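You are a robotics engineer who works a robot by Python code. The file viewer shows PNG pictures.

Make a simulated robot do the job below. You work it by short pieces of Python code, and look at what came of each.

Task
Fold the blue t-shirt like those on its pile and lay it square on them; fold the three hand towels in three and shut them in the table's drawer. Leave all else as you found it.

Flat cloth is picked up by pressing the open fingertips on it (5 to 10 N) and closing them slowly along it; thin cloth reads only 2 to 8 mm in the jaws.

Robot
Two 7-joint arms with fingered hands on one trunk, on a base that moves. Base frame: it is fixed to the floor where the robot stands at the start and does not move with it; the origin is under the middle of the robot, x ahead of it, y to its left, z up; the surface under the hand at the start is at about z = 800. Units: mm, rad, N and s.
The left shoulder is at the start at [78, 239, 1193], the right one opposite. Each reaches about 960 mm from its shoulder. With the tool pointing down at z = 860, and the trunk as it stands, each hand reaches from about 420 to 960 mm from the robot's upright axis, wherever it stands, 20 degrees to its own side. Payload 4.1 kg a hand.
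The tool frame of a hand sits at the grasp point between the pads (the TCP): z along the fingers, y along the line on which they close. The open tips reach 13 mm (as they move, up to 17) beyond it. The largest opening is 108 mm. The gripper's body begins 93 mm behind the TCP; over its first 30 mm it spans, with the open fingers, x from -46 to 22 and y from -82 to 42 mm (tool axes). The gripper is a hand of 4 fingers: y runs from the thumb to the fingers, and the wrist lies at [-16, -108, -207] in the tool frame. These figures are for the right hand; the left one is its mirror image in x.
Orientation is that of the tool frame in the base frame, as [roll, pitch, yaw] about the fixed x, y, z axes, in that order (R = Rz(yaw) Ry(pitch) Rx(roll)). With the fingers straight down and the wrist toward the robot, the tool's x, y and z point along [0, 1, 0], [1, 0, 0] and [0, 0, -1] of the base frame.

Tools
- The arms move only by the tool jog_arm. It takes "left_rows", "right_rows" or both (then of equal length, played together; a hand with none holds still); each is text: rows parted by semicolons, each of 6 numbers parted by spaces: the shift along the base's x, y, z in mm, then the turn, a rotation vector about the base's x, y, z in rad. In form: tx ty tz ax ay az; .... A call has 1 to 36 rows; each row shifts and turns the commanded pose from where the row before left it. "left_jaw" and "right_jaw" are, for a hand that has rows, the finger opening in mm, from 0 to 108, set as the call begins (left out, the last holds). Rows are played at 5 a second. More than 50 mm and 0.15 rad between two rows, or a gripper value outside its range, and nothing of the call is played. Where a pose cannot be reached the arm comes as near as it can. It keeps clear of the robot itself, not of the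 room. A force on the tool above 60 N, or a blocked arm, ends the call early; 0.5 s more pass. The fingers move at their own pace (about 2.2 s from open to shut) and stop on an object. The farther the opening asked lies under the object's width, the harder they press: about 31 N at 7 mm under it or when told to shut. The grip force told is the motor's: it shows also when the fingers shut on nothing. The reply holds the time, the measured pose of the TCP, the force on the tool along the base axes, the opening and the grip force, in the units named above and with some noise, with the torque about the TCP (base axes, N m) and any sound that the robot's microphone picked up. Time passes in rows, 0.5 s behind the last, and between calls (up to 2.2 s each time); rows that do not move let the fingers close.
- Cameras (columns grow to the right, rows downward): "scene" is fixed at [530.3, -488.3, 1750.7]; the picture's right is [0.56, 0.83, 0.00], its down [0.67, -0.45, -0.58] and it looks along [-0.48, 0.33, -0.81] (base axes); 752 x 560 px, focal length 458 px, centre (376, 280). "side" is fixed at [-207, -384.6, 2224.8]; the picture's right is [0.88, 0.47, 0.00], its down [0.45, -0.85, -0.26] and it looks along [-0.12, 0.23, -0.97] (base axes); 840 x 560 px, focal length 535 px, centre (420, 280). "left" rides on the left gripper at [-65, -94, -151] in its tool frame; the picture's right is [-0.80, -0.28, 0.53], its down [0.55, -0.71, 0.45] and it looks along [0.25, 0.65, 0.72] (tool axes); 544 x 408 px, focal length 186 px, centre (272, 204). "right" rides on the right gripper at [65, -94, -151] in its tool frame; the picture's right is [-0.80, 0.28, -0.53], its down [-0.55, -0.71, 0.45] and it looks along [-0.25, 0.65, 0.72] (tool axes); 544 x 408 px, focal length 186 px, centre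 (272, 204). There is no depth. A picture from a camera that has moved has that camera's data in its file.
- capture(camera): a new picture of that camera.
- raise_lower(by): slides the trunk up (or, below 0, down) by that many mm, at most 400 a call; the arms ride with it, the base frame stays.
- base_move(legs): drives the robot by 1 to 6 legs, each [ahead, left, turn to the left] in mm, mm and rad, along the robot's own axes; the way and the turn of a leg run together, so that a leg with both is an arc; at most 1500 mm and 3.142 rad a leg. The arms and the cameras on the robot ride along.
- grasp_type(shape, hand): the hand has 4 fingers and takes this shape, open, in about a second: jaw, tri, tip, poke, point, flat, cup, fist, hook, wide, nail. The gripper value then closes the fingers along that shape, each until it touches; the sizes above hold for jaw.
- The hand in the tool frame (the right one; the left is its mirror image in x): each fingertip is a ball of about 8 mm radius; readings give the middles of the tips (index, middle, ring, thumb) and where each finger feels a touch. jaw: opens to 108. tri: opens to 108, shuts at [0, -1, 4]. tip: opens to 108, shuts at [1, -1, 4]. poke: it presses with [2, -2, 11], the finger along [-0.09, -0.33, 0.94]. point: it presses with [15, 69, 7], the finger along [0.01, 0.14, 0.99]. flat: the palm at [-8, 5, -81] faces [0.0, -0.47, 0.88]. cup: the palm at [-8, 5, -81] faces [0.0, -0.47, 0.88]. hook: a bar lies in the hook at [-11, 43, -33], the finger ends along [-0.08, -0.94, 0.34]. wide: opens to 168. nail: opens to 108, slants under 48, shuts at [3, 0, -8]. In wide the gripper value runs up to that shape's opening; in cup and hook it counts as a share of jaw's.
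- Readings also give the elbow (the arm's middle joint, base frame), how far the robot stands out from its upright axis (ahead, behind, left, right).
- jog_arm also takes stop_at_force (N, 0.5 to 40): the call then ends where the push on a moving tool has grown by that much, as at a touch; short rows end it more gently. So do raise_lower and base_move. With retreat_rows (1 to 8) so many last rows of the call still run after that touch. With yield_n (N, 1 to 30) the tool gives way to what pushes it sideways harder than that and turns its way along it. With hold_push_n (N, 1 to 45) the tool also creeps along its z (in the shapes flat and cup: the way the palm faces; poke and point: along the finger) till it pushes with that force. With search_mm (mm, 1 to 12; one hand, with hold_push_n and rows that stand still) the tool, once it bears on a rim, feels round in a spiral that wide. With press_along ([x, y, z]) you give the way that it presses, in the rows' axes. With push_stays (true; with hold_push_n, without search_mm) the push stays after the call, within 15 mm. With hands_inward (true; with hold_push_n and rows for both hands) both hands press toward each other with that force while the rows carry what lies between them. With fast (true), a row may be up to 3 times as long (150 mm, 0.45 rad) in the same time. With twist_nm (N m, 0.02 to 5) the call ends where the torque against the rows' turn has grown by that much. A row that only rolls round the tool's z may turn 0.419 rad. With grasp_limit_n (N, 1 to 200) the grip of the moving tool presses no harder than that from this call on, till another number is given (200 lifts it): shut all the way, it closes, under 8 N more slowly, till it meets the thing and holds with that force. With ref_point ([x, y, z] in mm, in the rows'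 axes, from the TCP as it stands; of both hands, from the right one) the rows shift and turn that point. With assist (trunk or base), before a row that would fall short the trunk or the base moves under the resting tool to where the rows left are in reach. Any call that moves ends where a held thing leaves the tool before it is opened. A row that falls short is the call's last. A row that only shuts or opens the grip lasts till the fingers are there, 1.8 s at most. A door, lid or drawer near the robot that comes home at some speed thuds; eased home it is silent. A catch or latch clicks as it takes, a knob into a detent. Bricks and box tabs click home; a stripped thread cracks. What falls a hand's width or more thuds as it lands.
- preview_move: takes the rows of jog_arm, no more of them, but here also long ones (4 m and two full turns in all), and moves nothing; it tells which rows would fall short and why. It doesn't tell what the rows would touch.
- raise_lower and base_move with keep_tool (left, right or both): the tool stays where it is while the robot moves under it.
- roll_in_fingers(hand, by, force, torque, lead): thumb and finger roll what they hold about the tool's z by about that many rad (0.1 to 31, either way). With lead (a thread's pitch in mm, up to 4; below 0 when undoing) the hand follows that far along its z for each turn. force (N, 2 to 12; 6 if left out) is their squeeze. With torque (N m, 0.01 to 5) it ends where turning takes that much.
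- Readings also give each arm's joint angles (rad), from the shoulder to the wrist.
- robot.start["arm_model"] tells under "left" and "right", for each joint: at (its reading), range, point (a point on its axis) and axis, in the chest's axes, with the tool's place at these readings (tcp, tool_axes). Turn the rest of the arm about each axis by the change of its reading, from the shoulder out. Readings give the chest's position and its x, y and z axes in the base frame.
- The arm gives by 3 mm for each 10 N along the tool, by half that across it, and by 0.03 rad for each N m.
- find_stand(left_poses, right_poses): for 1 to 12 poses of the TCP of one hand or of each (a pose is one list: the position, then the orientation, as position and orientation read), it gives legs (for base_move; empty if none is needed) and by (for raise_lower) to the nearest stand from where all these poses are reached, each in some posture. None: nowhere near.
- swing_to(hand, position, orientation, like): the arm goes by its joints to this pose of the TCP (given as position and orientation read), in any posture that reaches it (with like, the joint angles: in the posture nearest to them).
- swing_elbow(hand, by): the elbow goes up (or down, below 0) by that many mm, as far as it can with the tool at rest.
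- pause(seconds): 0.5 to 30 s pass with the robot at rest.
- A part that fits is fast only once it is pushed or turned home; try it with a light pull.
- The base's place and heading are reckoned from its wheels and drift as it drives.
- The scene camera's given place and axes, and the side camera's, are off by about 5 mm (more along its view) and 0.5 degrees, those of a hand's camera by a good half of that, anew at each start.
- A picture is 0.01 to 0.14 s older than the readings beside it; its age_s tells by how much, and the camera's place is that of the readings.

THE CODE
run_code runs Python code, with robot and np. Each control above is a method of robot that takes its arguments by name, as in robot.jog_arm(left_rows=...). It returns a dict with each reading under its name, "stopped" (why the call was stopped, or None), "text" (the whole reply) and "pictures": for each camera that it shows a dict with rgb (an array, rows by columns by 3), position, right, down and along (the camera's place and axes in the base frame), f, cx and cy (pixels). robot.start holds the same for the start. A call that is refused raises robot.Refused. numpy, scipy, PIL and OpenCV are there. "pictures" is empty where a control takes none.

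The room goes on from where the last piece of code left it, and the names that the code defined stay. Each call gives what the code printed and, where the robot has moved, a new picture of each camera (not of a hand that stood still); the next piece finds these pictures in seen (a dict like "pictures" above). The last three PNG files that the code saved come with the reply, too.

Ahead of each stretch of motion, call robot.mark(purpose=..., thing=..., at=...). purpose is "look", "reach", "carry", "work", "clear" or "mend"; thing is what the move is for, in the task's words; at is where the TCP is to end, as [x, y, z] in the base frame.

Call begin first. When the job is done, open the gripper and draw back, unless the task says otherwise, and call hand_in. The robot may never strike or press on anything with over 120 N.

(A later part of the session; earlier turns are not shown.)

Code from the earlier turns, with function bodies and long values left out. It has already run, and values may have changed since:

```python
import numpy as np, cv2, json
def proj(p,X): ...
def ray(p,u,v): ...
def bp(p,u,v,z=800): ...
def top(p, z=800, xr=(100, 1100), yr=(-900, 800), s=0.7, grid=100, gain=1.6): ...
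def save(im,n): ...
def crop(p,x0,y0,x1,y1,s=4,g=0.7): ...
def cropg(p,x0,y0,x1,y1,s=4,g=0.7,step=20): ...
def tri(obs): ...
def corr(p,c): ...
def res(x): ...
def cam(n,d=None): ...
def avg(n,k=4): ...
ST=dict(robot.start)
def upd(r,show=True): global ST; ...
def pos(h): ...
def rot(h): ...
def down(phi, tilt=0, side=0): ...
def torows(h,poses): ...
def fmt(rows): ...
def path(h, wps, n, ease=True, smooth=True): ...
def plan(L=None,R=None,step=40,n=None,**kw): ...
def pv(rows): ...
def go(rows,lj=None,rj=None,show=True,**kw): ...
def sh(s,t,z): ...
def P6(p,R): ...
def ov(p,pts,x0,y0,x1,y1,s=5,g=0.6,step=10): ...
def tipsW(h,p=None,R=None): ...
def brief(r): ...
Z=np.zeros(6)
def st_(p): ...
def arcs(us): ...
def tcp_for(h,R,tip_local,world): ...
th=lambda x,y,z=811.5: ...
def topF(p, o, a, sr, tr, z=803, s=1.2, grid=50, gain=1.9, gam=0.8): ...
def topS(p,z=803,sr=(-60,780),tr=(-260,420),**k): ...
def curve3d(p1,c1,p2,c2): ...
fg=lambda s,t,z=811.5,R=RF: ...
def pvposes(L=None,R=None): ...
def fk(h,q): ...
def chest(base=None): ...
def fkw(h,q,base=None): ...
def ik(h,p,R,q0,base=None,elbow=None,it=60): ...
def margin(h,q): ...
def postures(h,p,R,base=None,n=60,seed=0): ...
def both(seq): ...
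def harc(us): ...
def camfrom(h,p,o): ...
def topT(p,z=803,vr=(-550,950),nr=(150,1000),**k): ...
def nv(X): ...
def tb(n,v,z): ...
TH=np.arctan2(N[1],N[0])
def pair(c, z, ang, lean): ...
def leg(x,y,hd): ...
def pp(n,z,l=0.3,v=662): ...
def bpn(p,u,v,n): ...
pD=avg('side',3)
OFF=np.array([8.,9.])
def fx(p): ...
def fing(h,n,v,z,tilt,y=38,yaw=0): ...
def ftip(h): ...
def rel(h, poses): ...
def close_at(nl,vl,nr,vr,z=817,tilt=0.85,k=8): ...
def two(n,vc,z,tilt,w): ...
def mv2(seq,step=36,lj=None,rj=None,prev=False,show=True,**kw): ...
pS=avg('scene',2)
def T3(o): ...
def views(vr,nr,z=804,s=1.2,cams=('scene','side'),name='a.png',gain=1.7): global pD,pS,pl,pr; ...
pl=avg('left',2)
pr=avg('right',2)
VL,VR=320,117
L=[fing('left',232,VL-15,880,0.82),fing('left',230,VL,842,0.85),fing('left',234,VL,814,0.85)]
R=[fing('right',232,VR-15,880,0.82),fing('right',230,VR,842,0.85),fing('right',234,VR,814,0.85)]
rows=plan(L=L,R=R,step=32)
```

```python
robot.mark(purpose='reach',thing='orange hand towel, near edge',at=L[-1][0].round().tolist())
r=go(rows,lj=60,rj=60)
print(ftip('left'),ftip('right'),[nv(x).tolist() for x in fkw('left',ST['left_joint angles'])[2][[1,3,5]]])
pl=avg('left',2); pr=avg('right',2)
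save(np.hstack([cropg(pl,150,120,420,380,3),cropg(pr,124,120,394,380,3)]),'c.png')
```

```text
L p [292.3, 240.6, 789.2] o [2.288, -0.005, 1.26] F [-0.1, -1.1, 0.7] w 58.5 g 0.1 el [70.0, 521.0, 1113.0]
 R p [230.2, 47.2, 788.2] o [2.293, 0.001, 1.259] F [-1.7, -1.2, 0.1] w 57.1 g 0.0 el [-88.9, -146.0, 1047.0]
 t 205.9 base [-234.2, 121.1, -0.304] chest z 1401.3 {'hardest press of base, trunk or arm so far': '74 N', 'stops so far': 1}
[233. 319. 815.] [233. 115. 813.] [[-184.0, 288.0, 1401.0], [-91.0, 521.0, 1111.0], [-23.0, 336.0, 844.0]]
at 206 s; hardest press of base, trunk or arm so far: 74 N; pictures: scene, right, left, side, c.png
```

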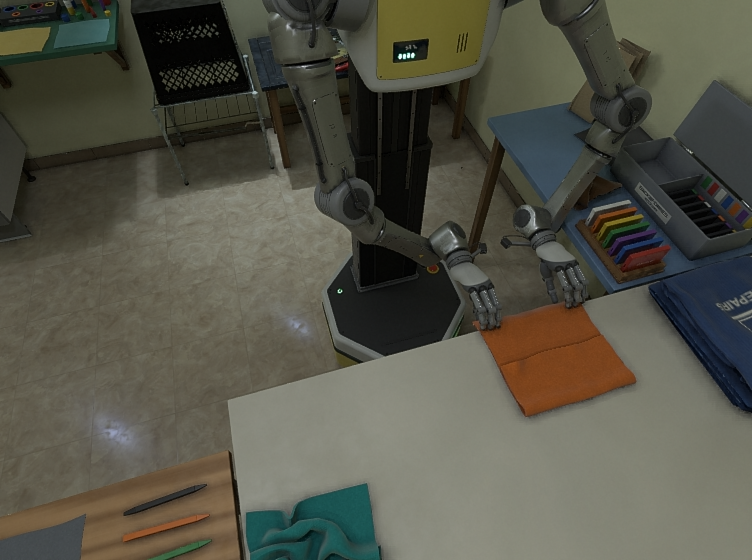

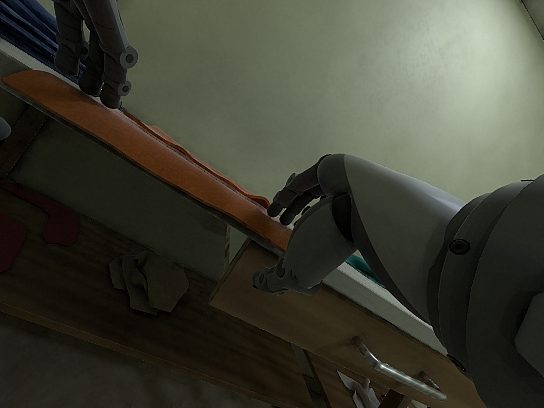

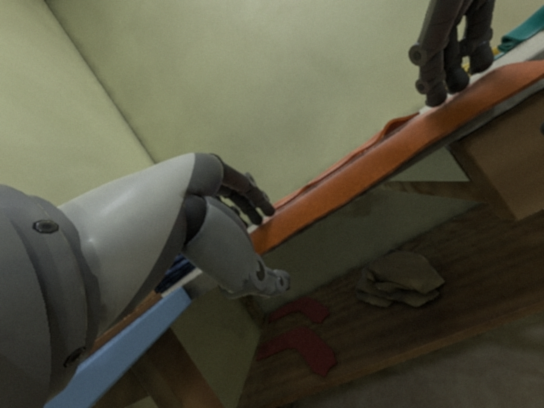

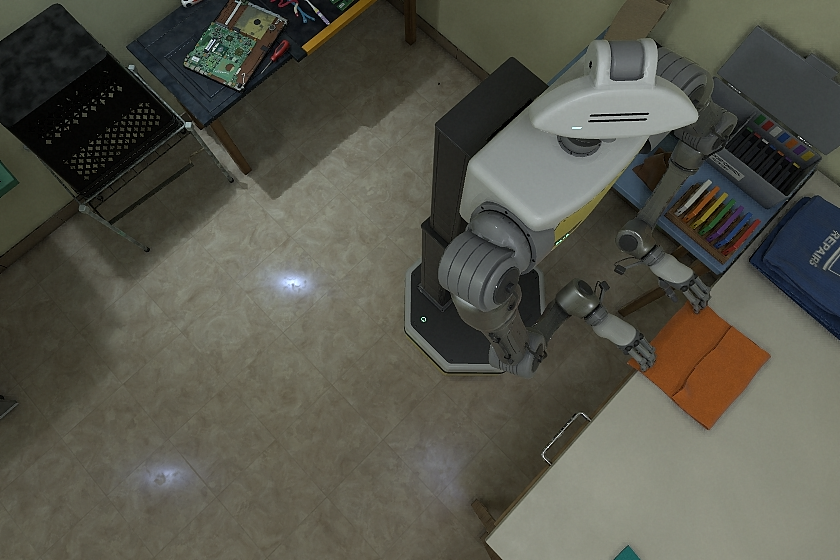

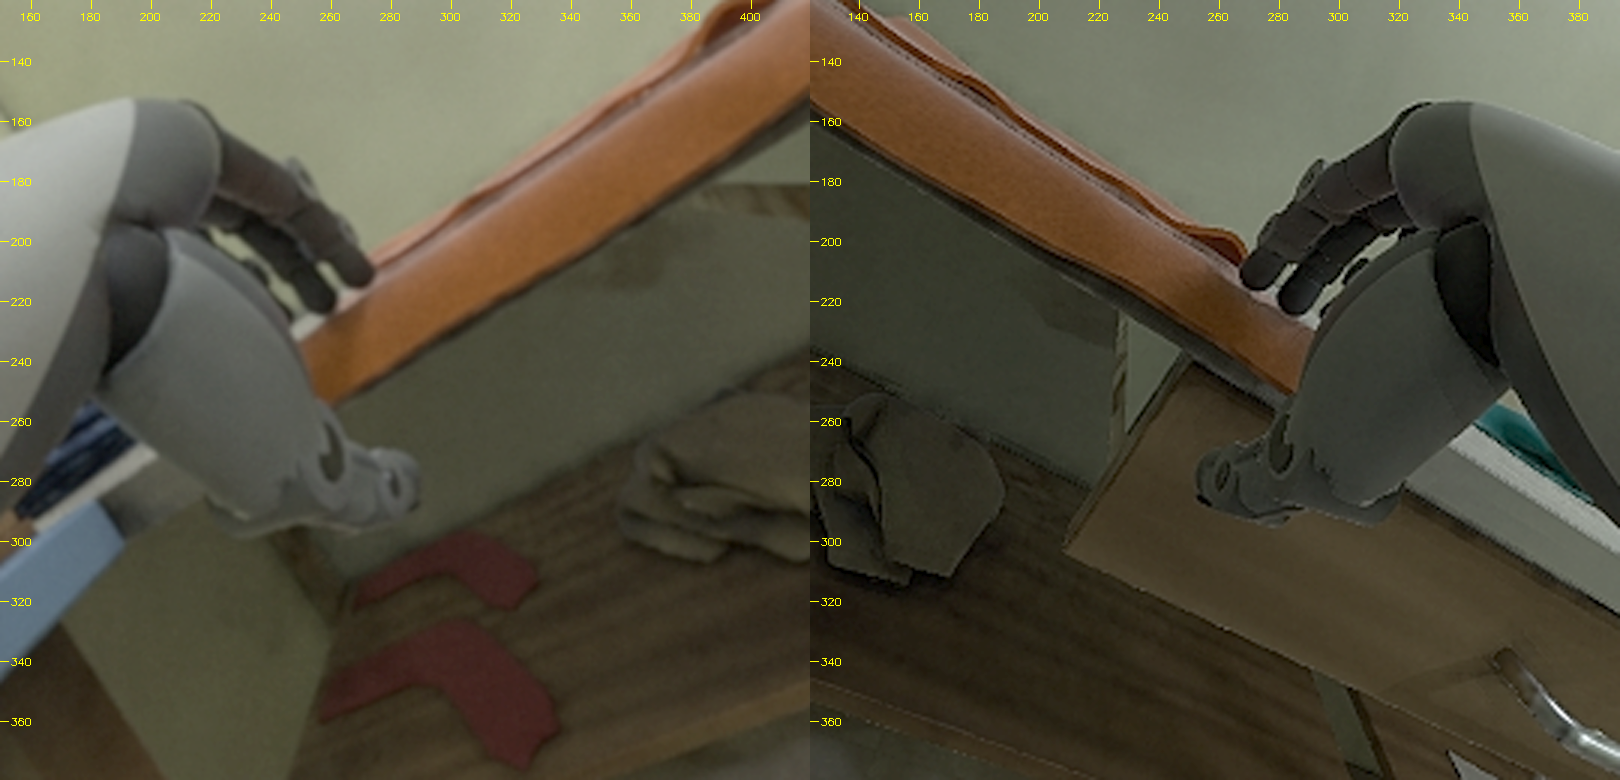

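```python
for z in(785,790,795):
    print(z,[nv(bp(pl,u,v,z)).tolist() for u,v in[(264,250),(300,226),(360,188),(415,152)]],[nv(bp(pr,u,v,z)).tolist() for u,v in[(284,249),(250,227),(200,197),(130,159)]])
for n_ in(200,205,210):
    print(n_,[nv(bpn(pl,u,v,n_)).tolist() for u,v in[(264,250),(300,226),(360,188),(415,152)]],[nv(bpn(pr,u,v,n_)).tolist() for u,v in[(284,249),(250,227),(200,197),(130,159)]])
print(nv(pl['position']),nv(pr['position']))
```

```text
785 [[218.0, 338.0, 785.0], [225.0, 292.0, 785.0], [226.0, 222.0, 785.0], [233.0, 164.0, 785.0]] [[226.0, 88.0, 785.0], [230.0, 135.0, 785.0], [223.0, 195.0, 785.0], [200.0, 252.0, 785.0]]
790 [[189.0, 325.0, 790.0], [195.0, 286.0, 790.0], [196.0, 227.0, 790.0], [202.0, 178.0, 790.0]] [[195.0, 103.0, 790.0], [199.0, 142.0, 790.0], [193.0, 193.0, 790.0], [173.0, 241.0, 790.0]]
795 [[160.0, 312.0, 795.0], [165.0, 280.0, 795.0], [166.0, 232.0, 795.0], [170.0, 192.0, 795.0]] [[164.0, 117.0, 795.0], [167.0, 149.0, 795.0], [162.0, 191.0, 795.0], [146.0, 230.0, 795.0]]
200 [[200.0, 330.0, 788.0], [200.0, 287.0, 789.0], [200.0, 226.0, 789.0], [200.0, 178.0, 790.0]] [[200.0, 100.0, 789.0], [200.0, 142.0, 790.0], [200.0, 193.0, 789.0], [200.0, 253.0, 785.0]]
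205 [[205.0, 332.0, 787.0], [205.0, 288.0, 788.0], [205.0, 225.0, 789.0], [205.0, 176.0, 789.0]] [[205.0, 98.0, 788.0], [205.0, 140.0, 789.0], [205.0, 194.0, 788.0], [205.0, 255.0, 784.0]]
210 [[210.0, 334.0, 786.0], [210.0, 289.0, 788.0], [210.0, 224.0, 788.0], [210.0, 174.0, 789.0]] [[210.0, 96.0, 788.0], [210.0, 139.0, 788.0], [210.0, 194.0, 787.0], [210.0, 257.0, 783.0]]
[ 31. 254. 817.] [ 29. 181. 817.]
at 206 s; hardest press of base, trunk or arm so far: 74 N; pictures: none, as the robot has not moved
```

```python
def scoop(vl,vr,nt=212,tilt=0.85):
    th=[(194,760,35),(204,765,32),(nt-2,771,29),(nt,777,26),(nt,783,23),(nt,788,20),(nt,793,17),(nt,797,14),(nt,801,11),(nt,804,8.5)]
    rows={}
    for h,v in(('left',vl),('right',vr)):
        rows[h]=torows(h,[fing(h,n,v,z,tilt,y=-y) for n,z,y in th])+[Z]*2
    return rows
rows=scoop(VL,VR)
robot.mark(purpose='reach',thing='orange hand towel, near edge',at=fing('left',212,VL,804,0.85,y=-8.5)[0].round().tolist())
r=go(rows,lj=0,rj=0)
print(nv(pos('left')),nv(pos('right')))
pl=avg('left',2); pr=avg('right',2)
save(np.hstack([cropg(pl,200,160,380,320,4),cropg(pr,164,160,344,320,4)]),'c.png')
```

```text
L p [302.0, 239.3, 813.6] o [2.292, 0.005, 1.269] F [-1.2, -1.5, 0.6] w 0.0 g 30.8 el [80.0, 533.0, 1127.0]
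 R p [240.1, 46.1, 813.4] o [2.293, 0.0, 1.26] F [-2.1, 1.0, 0.9] w 0.0 g 30.5 el [-77.0, -162.0, 1053.0]
 t 208.8 base [-234.2, 121.1, -0.304] chest z 1401.5 {'left_mean force': [-1.55, -1.4, 0.88], 'right_mean force': [-2.11, 0.25, 1.42], 'hardest press of base, trunk or arm so far': '74 N', 'stops so far': 1}
[215. 320. 814.] [215. 117. 813.]
at 209 s; hardest press of base, trunk or arm so far: 74 N; pictures: scene, right, left, side, c.png
```

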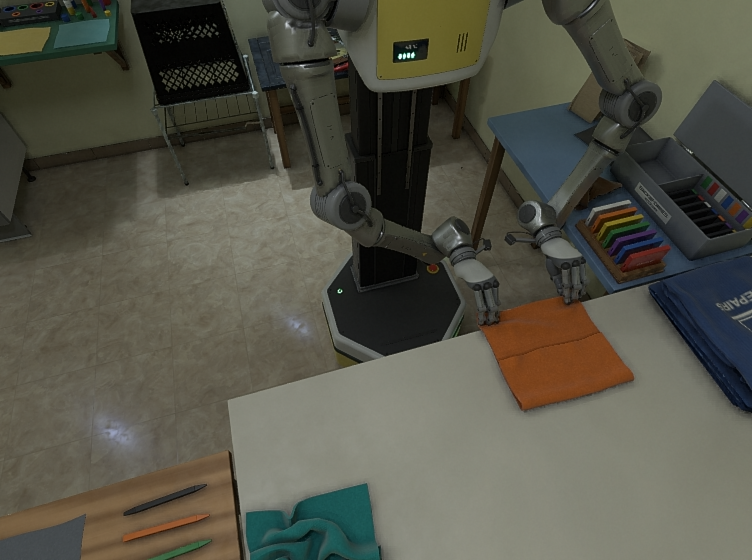

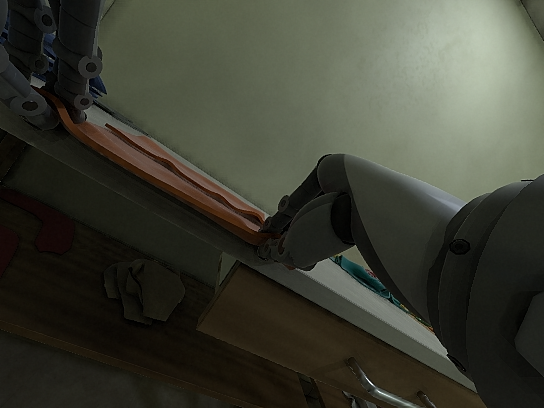

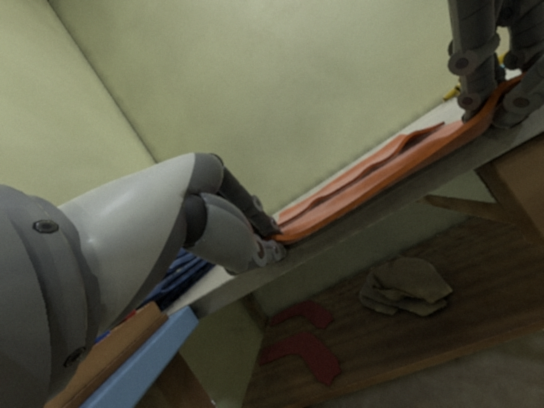

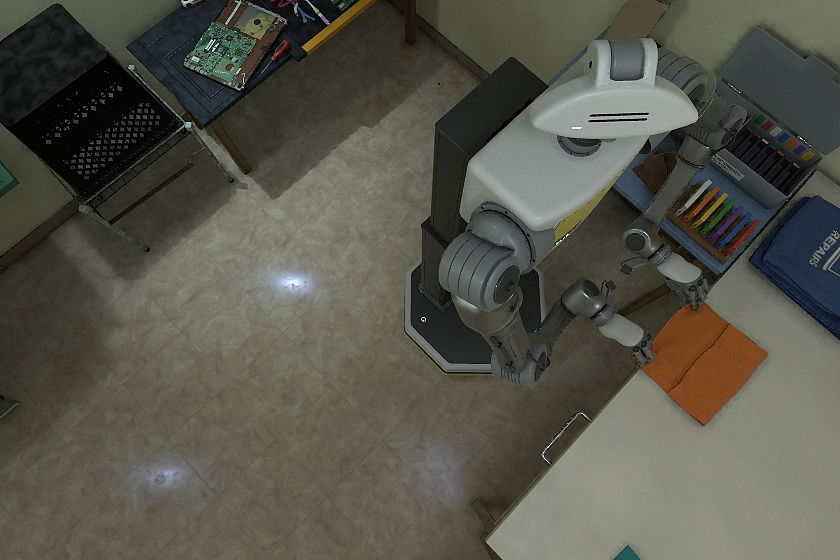

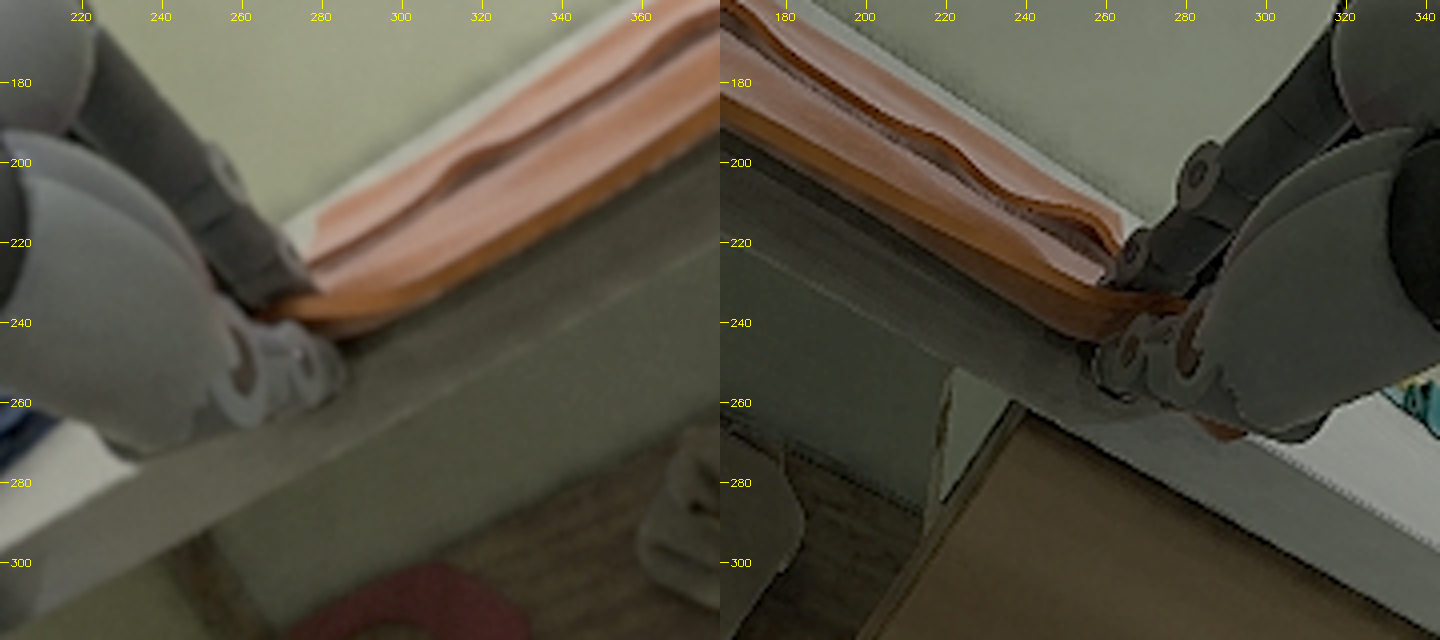

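```python
views((-50,500),(130,520),s=1.5,name='d.png',z=808)
seq=[(240,219,868,0.6,203),(305,219,892,0.25,203),(370,220,874,-0.15,203),(410,220,836,-0.4,203)]
rows=mv2(seq,prev=True,step=30)
```

```text
15 rows; every row is in reach
left fingertips at the last pose, as now bent (base frame): [[486.0, 173.0, 831.0], [491.0, 190.0, 830.0], [497.0, 208.0, 836.0], [477.0, 184.0, 836.0]]
right fingertips at the last pose, as now bent (base frame): [[430.0, -2.0, 832.0], [422.0, -21.0, 831.0], [418.0, -39.0, 835.0], [417.0, -8.0, 836.0]]
at 209 s; hardest press of base, trunk or arm so far: 74 N; pictures: scene, side, d.png
```

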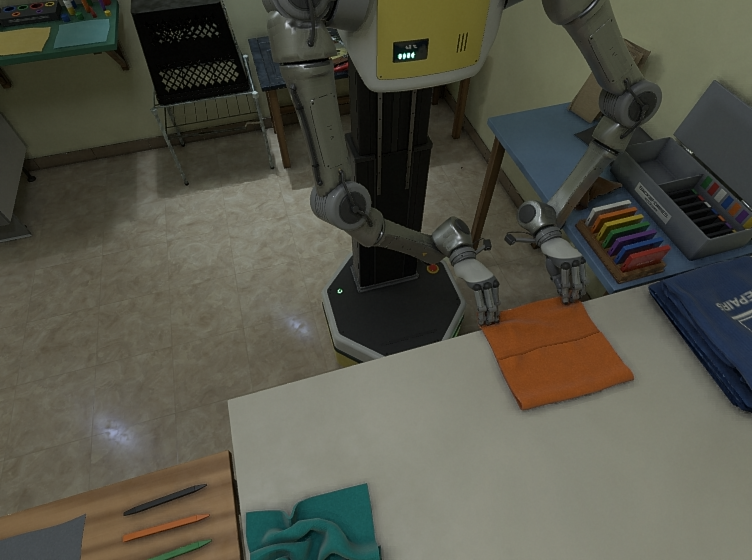

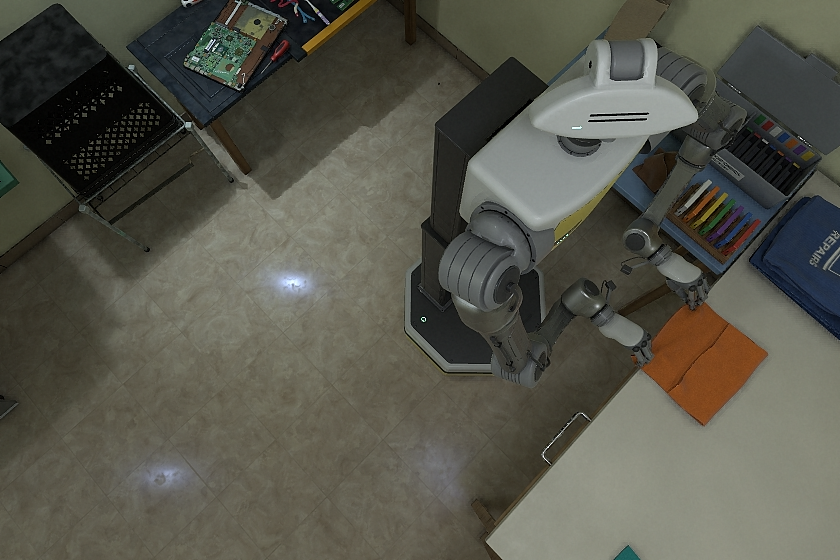

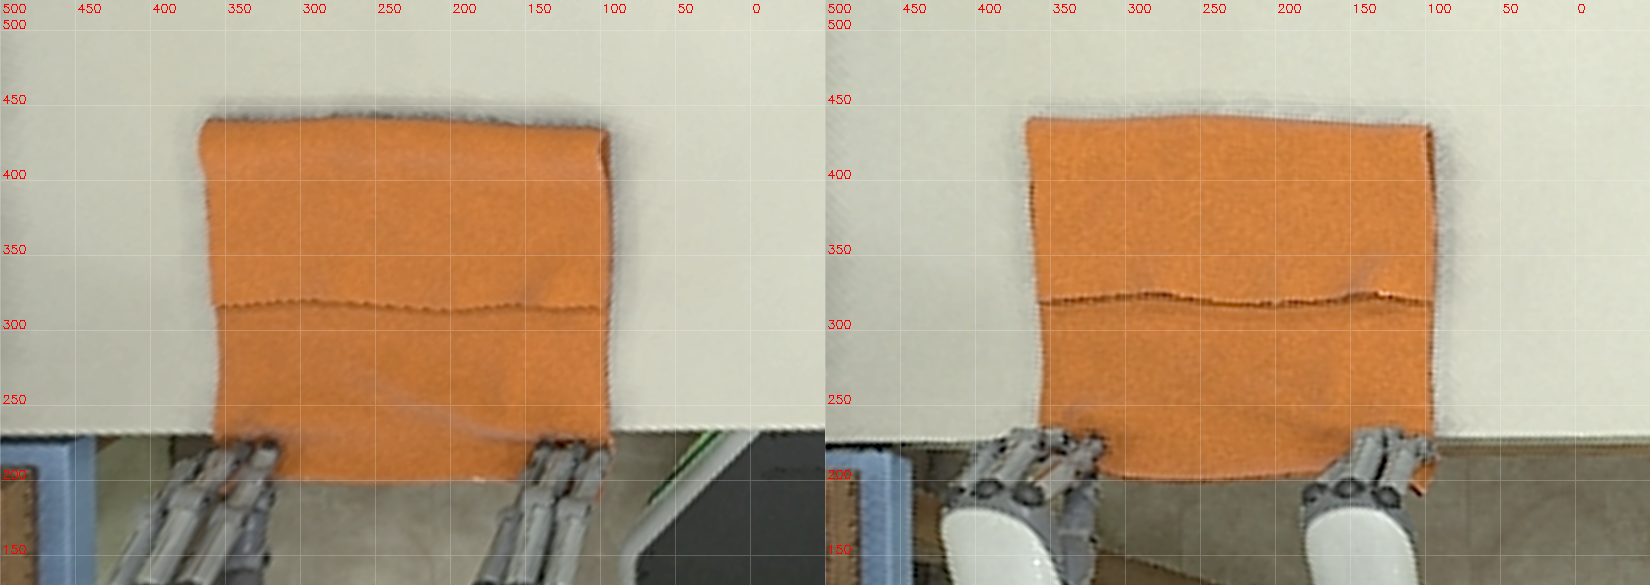

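```python
seq=[(238,219,860,0.6,203),(300,219,888,0.2,203),(360,220,872,-0.2,203),(396,221,836,-0.45,203)]
robot.mark(purpose='work',thing='orange hand towel, second fold',at=two(*seq[-1])[0][0].round().tolist())
r=mv2(seq,step=30)
views((-50,500),(200,520),s=1.5,name='d.png',z=812)
pl=avg('left',2); pr=avg('right',2)
save(np.hstack([cropg(pl,200,130,480,400,3),cropg(pr,64,130,344,400,3)]),'c.png')
```

```text
L p [475.7, 186.4, 836.1] o [-2.691, 0.003, 1.256] F [-0.6, -1.9, -0.5] w 0.0 g 31.2 el [284.0, 383.0, 1302.0]
 R p [415.3, -5.7, 835.4] o [-2.693, -0.008, 1.261] F [0.1, -1.7, 0.1] w 0.0 g 31.2 el [95.0, -127.0, 1194.0]
 t 213.1 base [-234.2, 121.1, -0.304] chest z 1401.3 {'hardest press of base, trunk or arm so far': '74 N', 'stops so far': 1}
at 214 s; hardest press of base, trunk or arm so far: 74 N; pictures: scene, right, left, side, d.png, c.png
```

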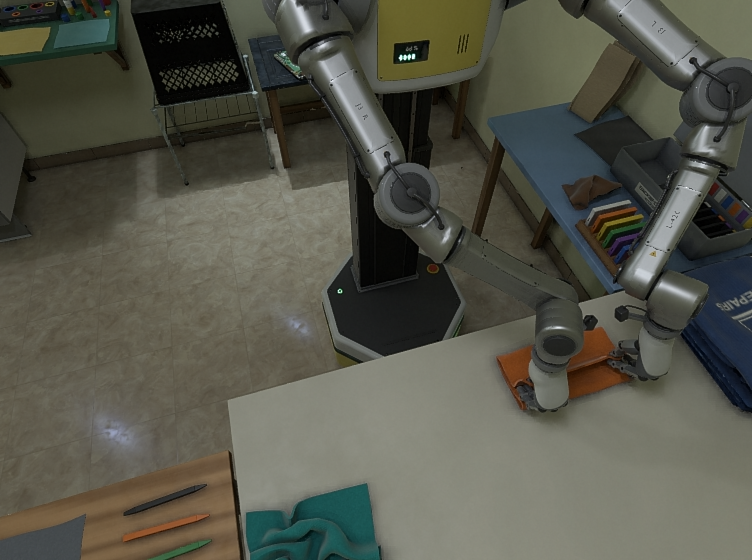

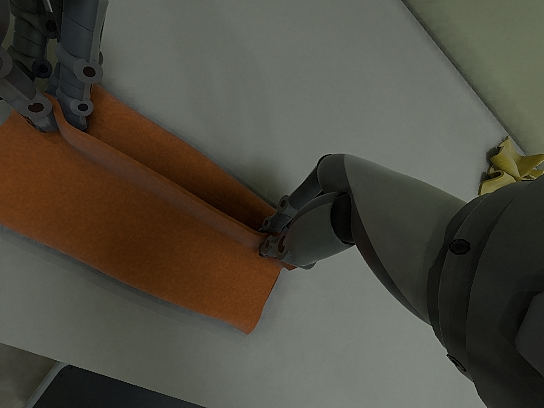

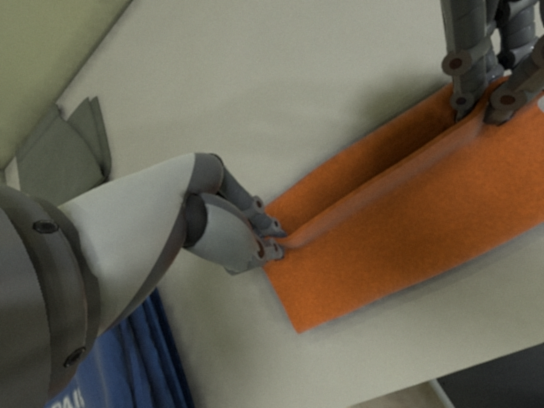

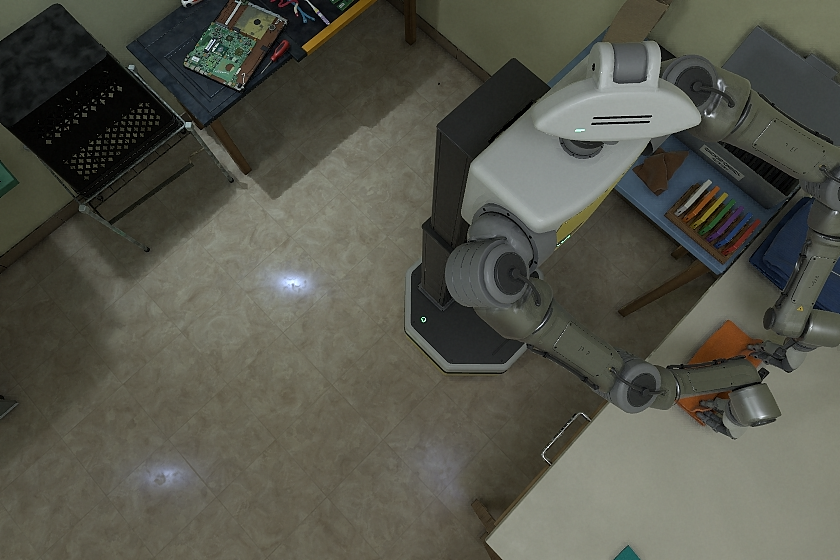

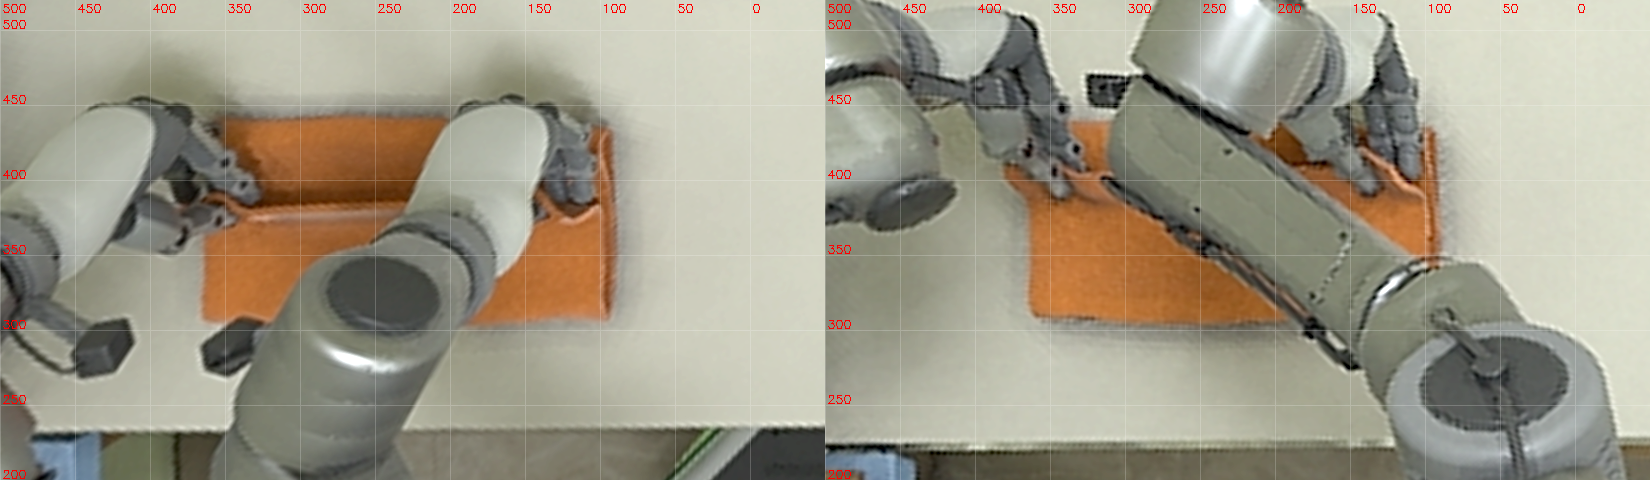

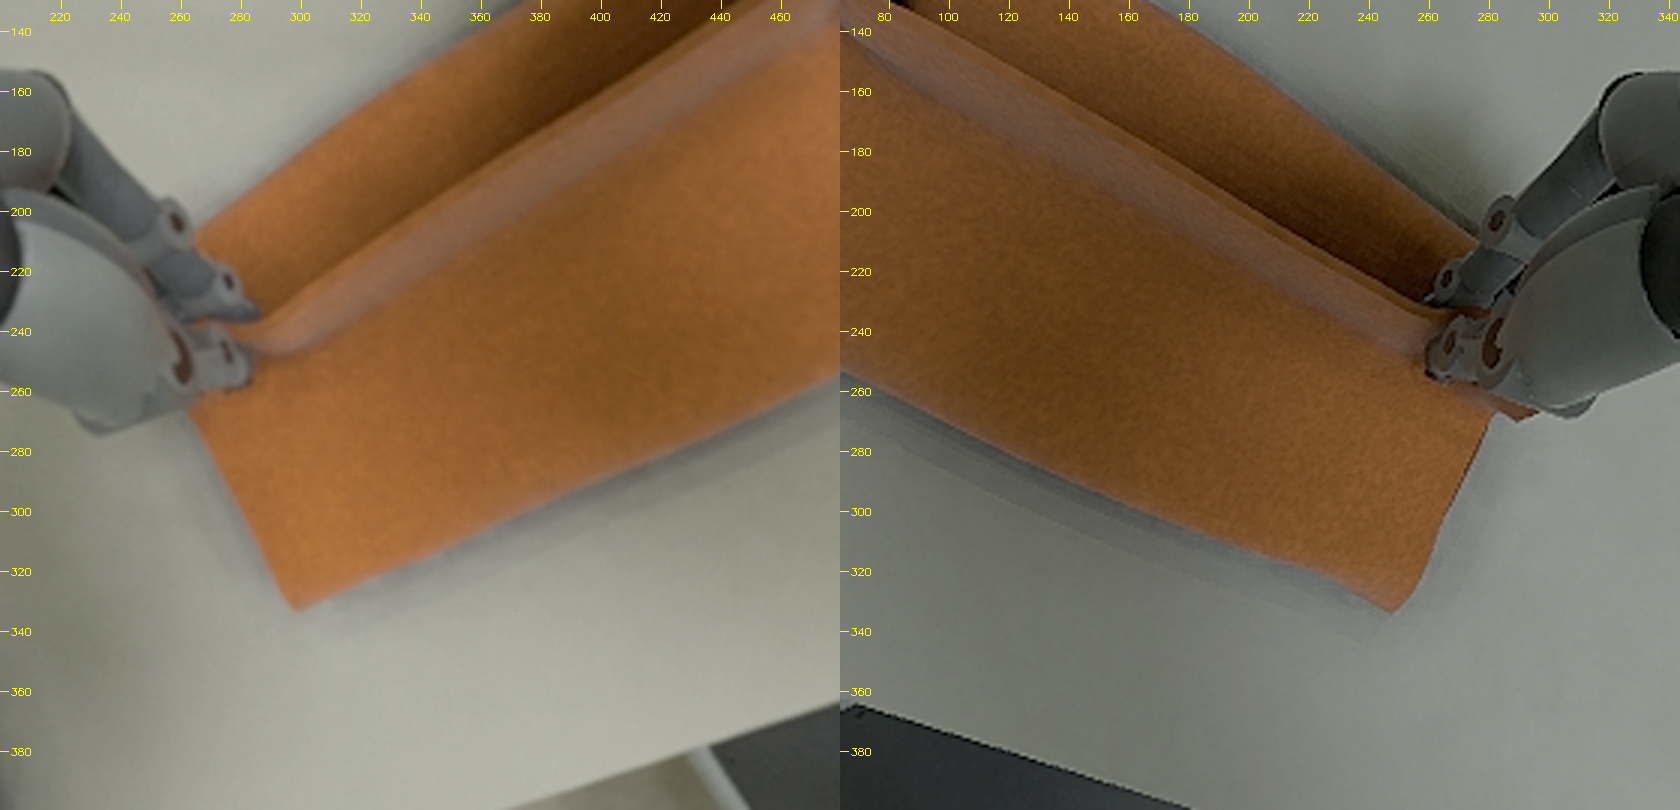

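```python
seq=[(403,221,838,-0.45,203),(411,221,841,-0.45,203),(420,221,844,-0.45,203),(430,221,848,-0.45,203),(440,221,854,-0.45,203),(448,219,868,-0.43,203),(452,212,892,-0.38,203),(450,200,922,-0.3,203),(442,185,950,-0.22,203)]
P=[two(*s) for s in seq]
rows={'left':torows('left',[p[0] for p in P]),'right':torows('right',[p[1] for p in P])}
robot.mark(purpose='clear',thing='orange hand towel',at=P[-1][0][0].round().tolist())
r=go(rows,lj=36,rj=36)
pl=avg('left',2); pr=avg('right',2)
save(np.hstack([topT(pl,z=815,vr=(20,420),nr=(230,500),s=2),topT(pr,z=815,vr=(20,420),nr=(230,500),s=2,gain=2.4)]),'c.png')
```

```text
L p [498.4, 180.8, 843.6] o [-2.688, 0.001, 1.263] F [-1.8, -1.6, 0.1] w 37.7 g 0.1 el [286.0, 367.0, 1300.0]
 R p [434.7, -12.8, 840.8] o [-2.69, 0.005, 1.262] F [2.1, -1.7, 0.8] w 38.4 g 0.0 el [111.9, -73.0, 1228.0]
 t 215.4 base [-234.2, 121.1, -0.304] chest z 1400.6 {'right hand out of reach, approached as far as the arm can': 'row 3 (row 3: the arm is stretched; short by 5.0 mm and 0.0 rad)', 'hardest press of base, trunk or arm so far': '74 N', 'stops so far': 1}
at 215 s; hardest press of base, trunk or arm so far: 74 N; pictures: scene, right, left, side, c.png
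```

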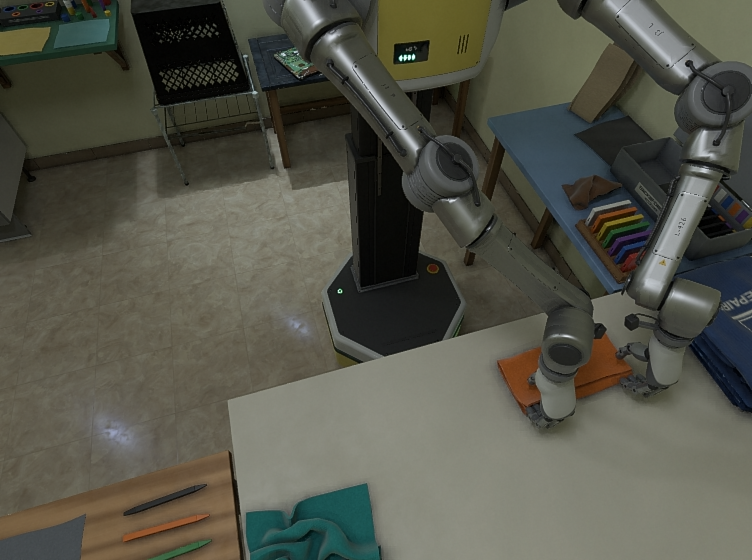

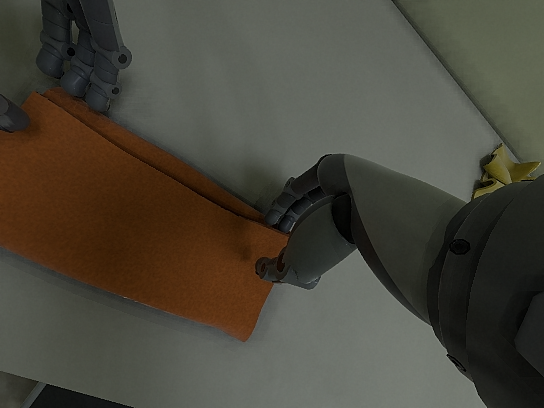

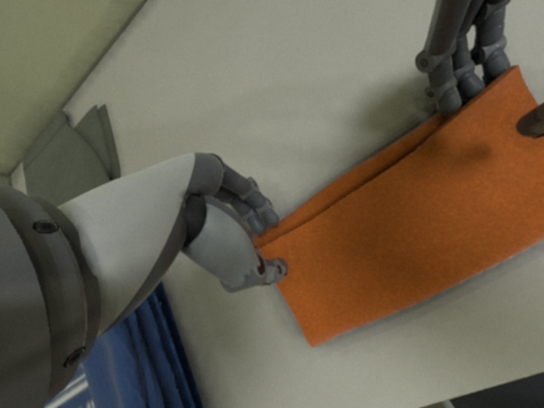

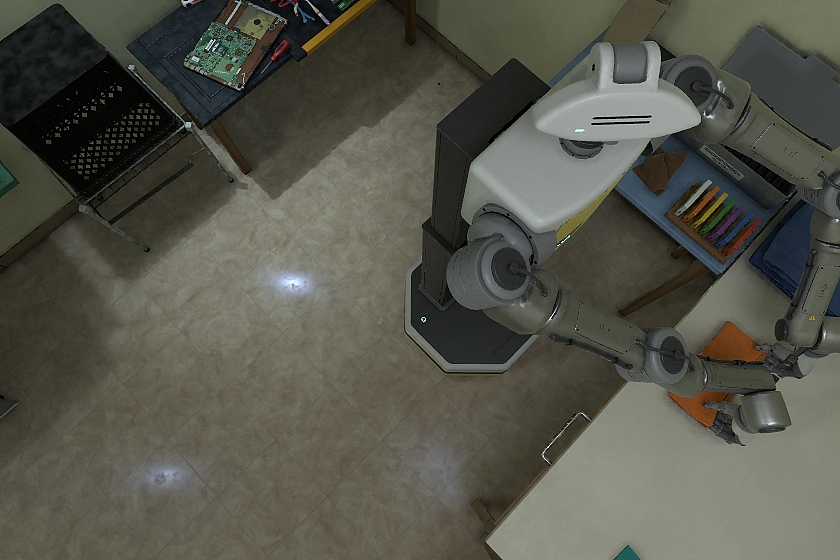

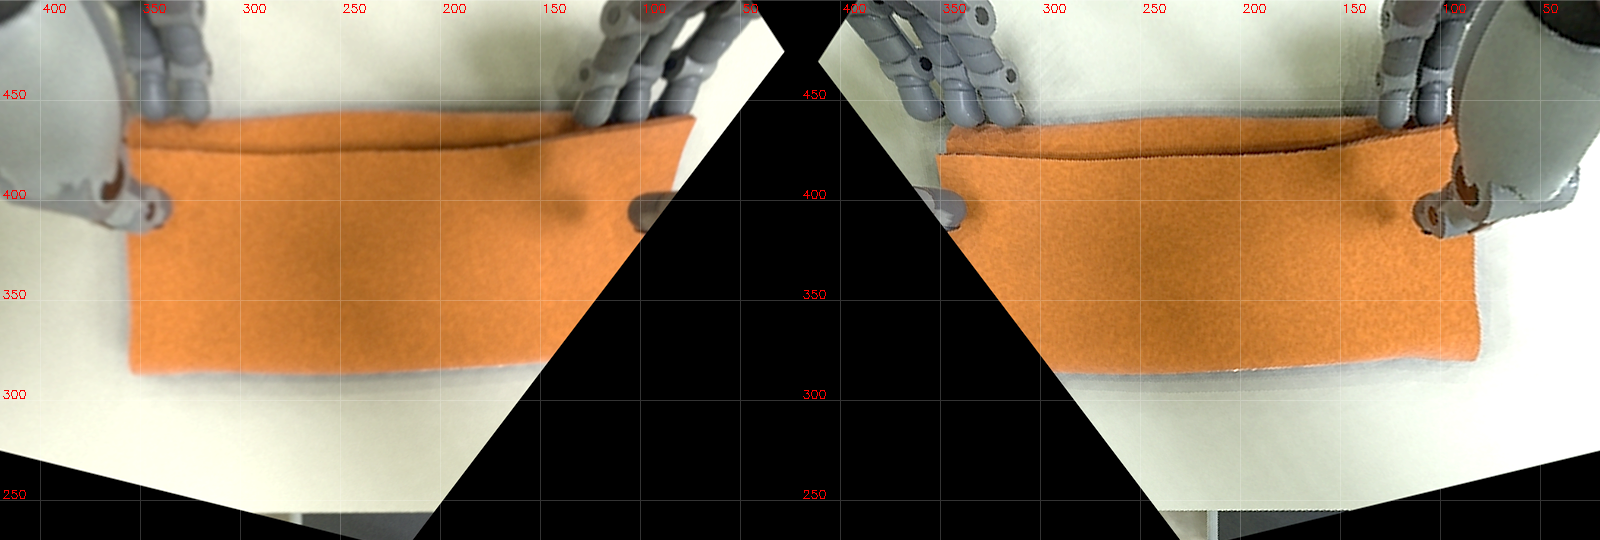

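```python
print(nv(pos('left')),nv(pos('right')))
seq=[(427,220,858,-0.39,203),(430,214,895,-0.3,203),(420,150,945,-0.2,200),(400,50,960,-0.15,190)]
rows=mv2(seq,prev=True,step=36)
```

```text
[420. 324. 844.] [418. 120. 841.]
9 rows; every row is in reach
left fingertips at the last pose, as now bent (base frame): [[445.0, 0.0, 952.0], [450.0, 18.0, 952.0], [457.0, 35.0, 956.0], [400.0, 26.0, 961.0]]
right fingertips at the last pose, as now bent (base frame): [[389.0, -165.0, 955.0], [384.0, -182.0, 955.0], [379.0, -199.0, 958.0], [337.0, -159.0, 964.0]]
at 215 s; hardest press of base, trunk or arm so far: 74 N; pictures: scene, side
```

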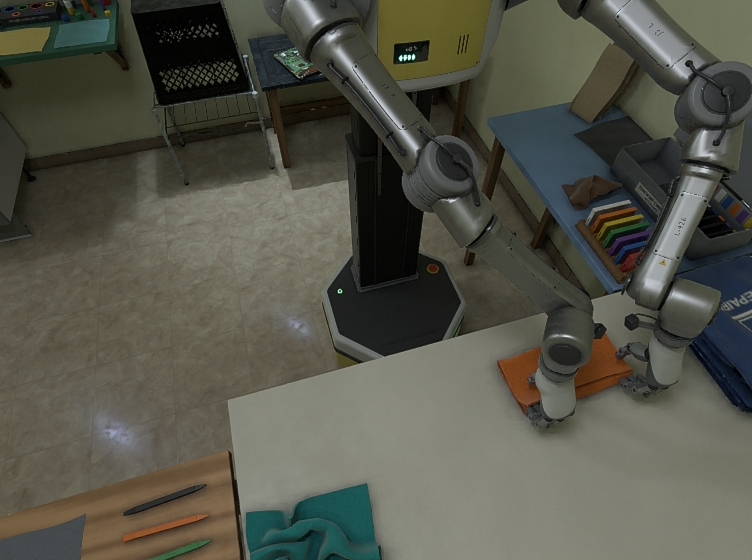

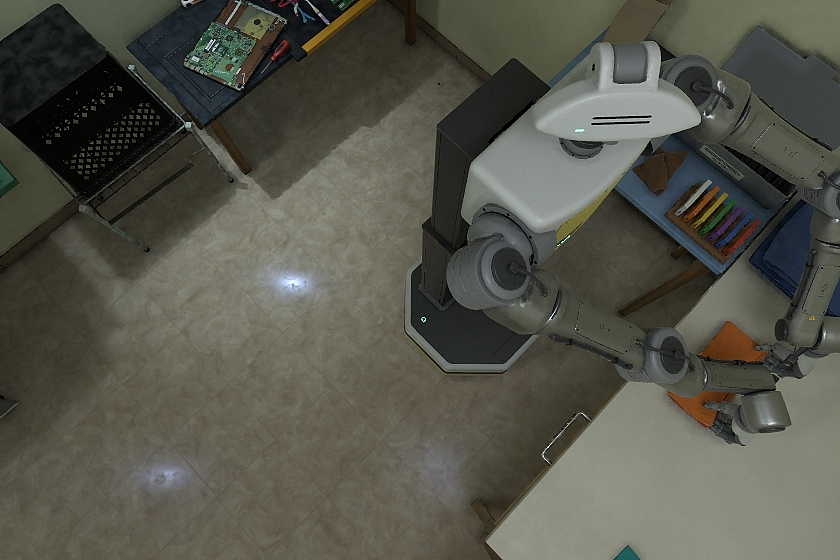

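```python
seq=[(427,220,858,-0.39,203),(430,214,895,-0.3,203),(415,150,940,-0.2,203),(385,48,950,-0.15,203)]
robot.mark(purpose='clear',thing='orange hand towel',at=two(*seq[-1])[0][0].round().tolist())
r=mv2(seq,step=36)
B=tb(-215,-350,0)
robot.mark(purpose='reach',thing='teal hand towel',at=tb(430,-245,950).round().tolist())
r=upd(robot.base_move(legs=[leg(B[0],B[1],TH)]))
print(nv(pos('left')),nv(pos('right')))
pl=avg('left',3); pr=avg('right',3)
save(np.hstack([topT(pl,z=805,vr=(-620,-150),nr=(380,950),s=1.6),topT(pr,z=805,vr=(-620,-150),nr=(380,950),s=1.6,gain=2.4)]),'c.png')
```

```text
L p [411.3, 24.4, 950.5] o [-2.993, -0.003, 1.265] F [-0.1, -1.8, -0.1] w 37.7 g 0.0 el [296.0, 362.0, 1336.0]
 R p [346.4, -169.6, 952.9] o [-2.997, 0.0, 1.257] F [0.5, -1.2, 1.3] w 38.1 g 0.0 el [12.0, -383.0, 1238.0]
 t 217.8 base [-234.2, 121.1, -0.304] chest z 1401.1 {'hardest press of base, trunk or arm so far': '74 N', 'stops so far': 1}
 L p [331.1, -366.2, 950.6] o [-2.993, -0.002, 1.26] F [0.2, -1.2, 0.5] w 37.7 g 0.0 el [218.0, -30.0, 1336.0]
 R p [265.8, -560.0, 953.1] o [-2.997, 0.002, 1.252] F [1.1, -1.8, 1.4] w 38.1 g 0.0 el [-70.0, -773.0, 1238.0]
 t 220.5 base [-314.0, -271.4, -0.312] chest z 1401.1 {'hardest press of base, trunk or arm so far': '74 N', 'stops so far': 1}
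[ 427. -248.  951.] [ 424. -453.  953.]
at 220 s; hardest press of base, trunk or arm so far: 74 N; pictures: scene, right, left, side, c.png
```

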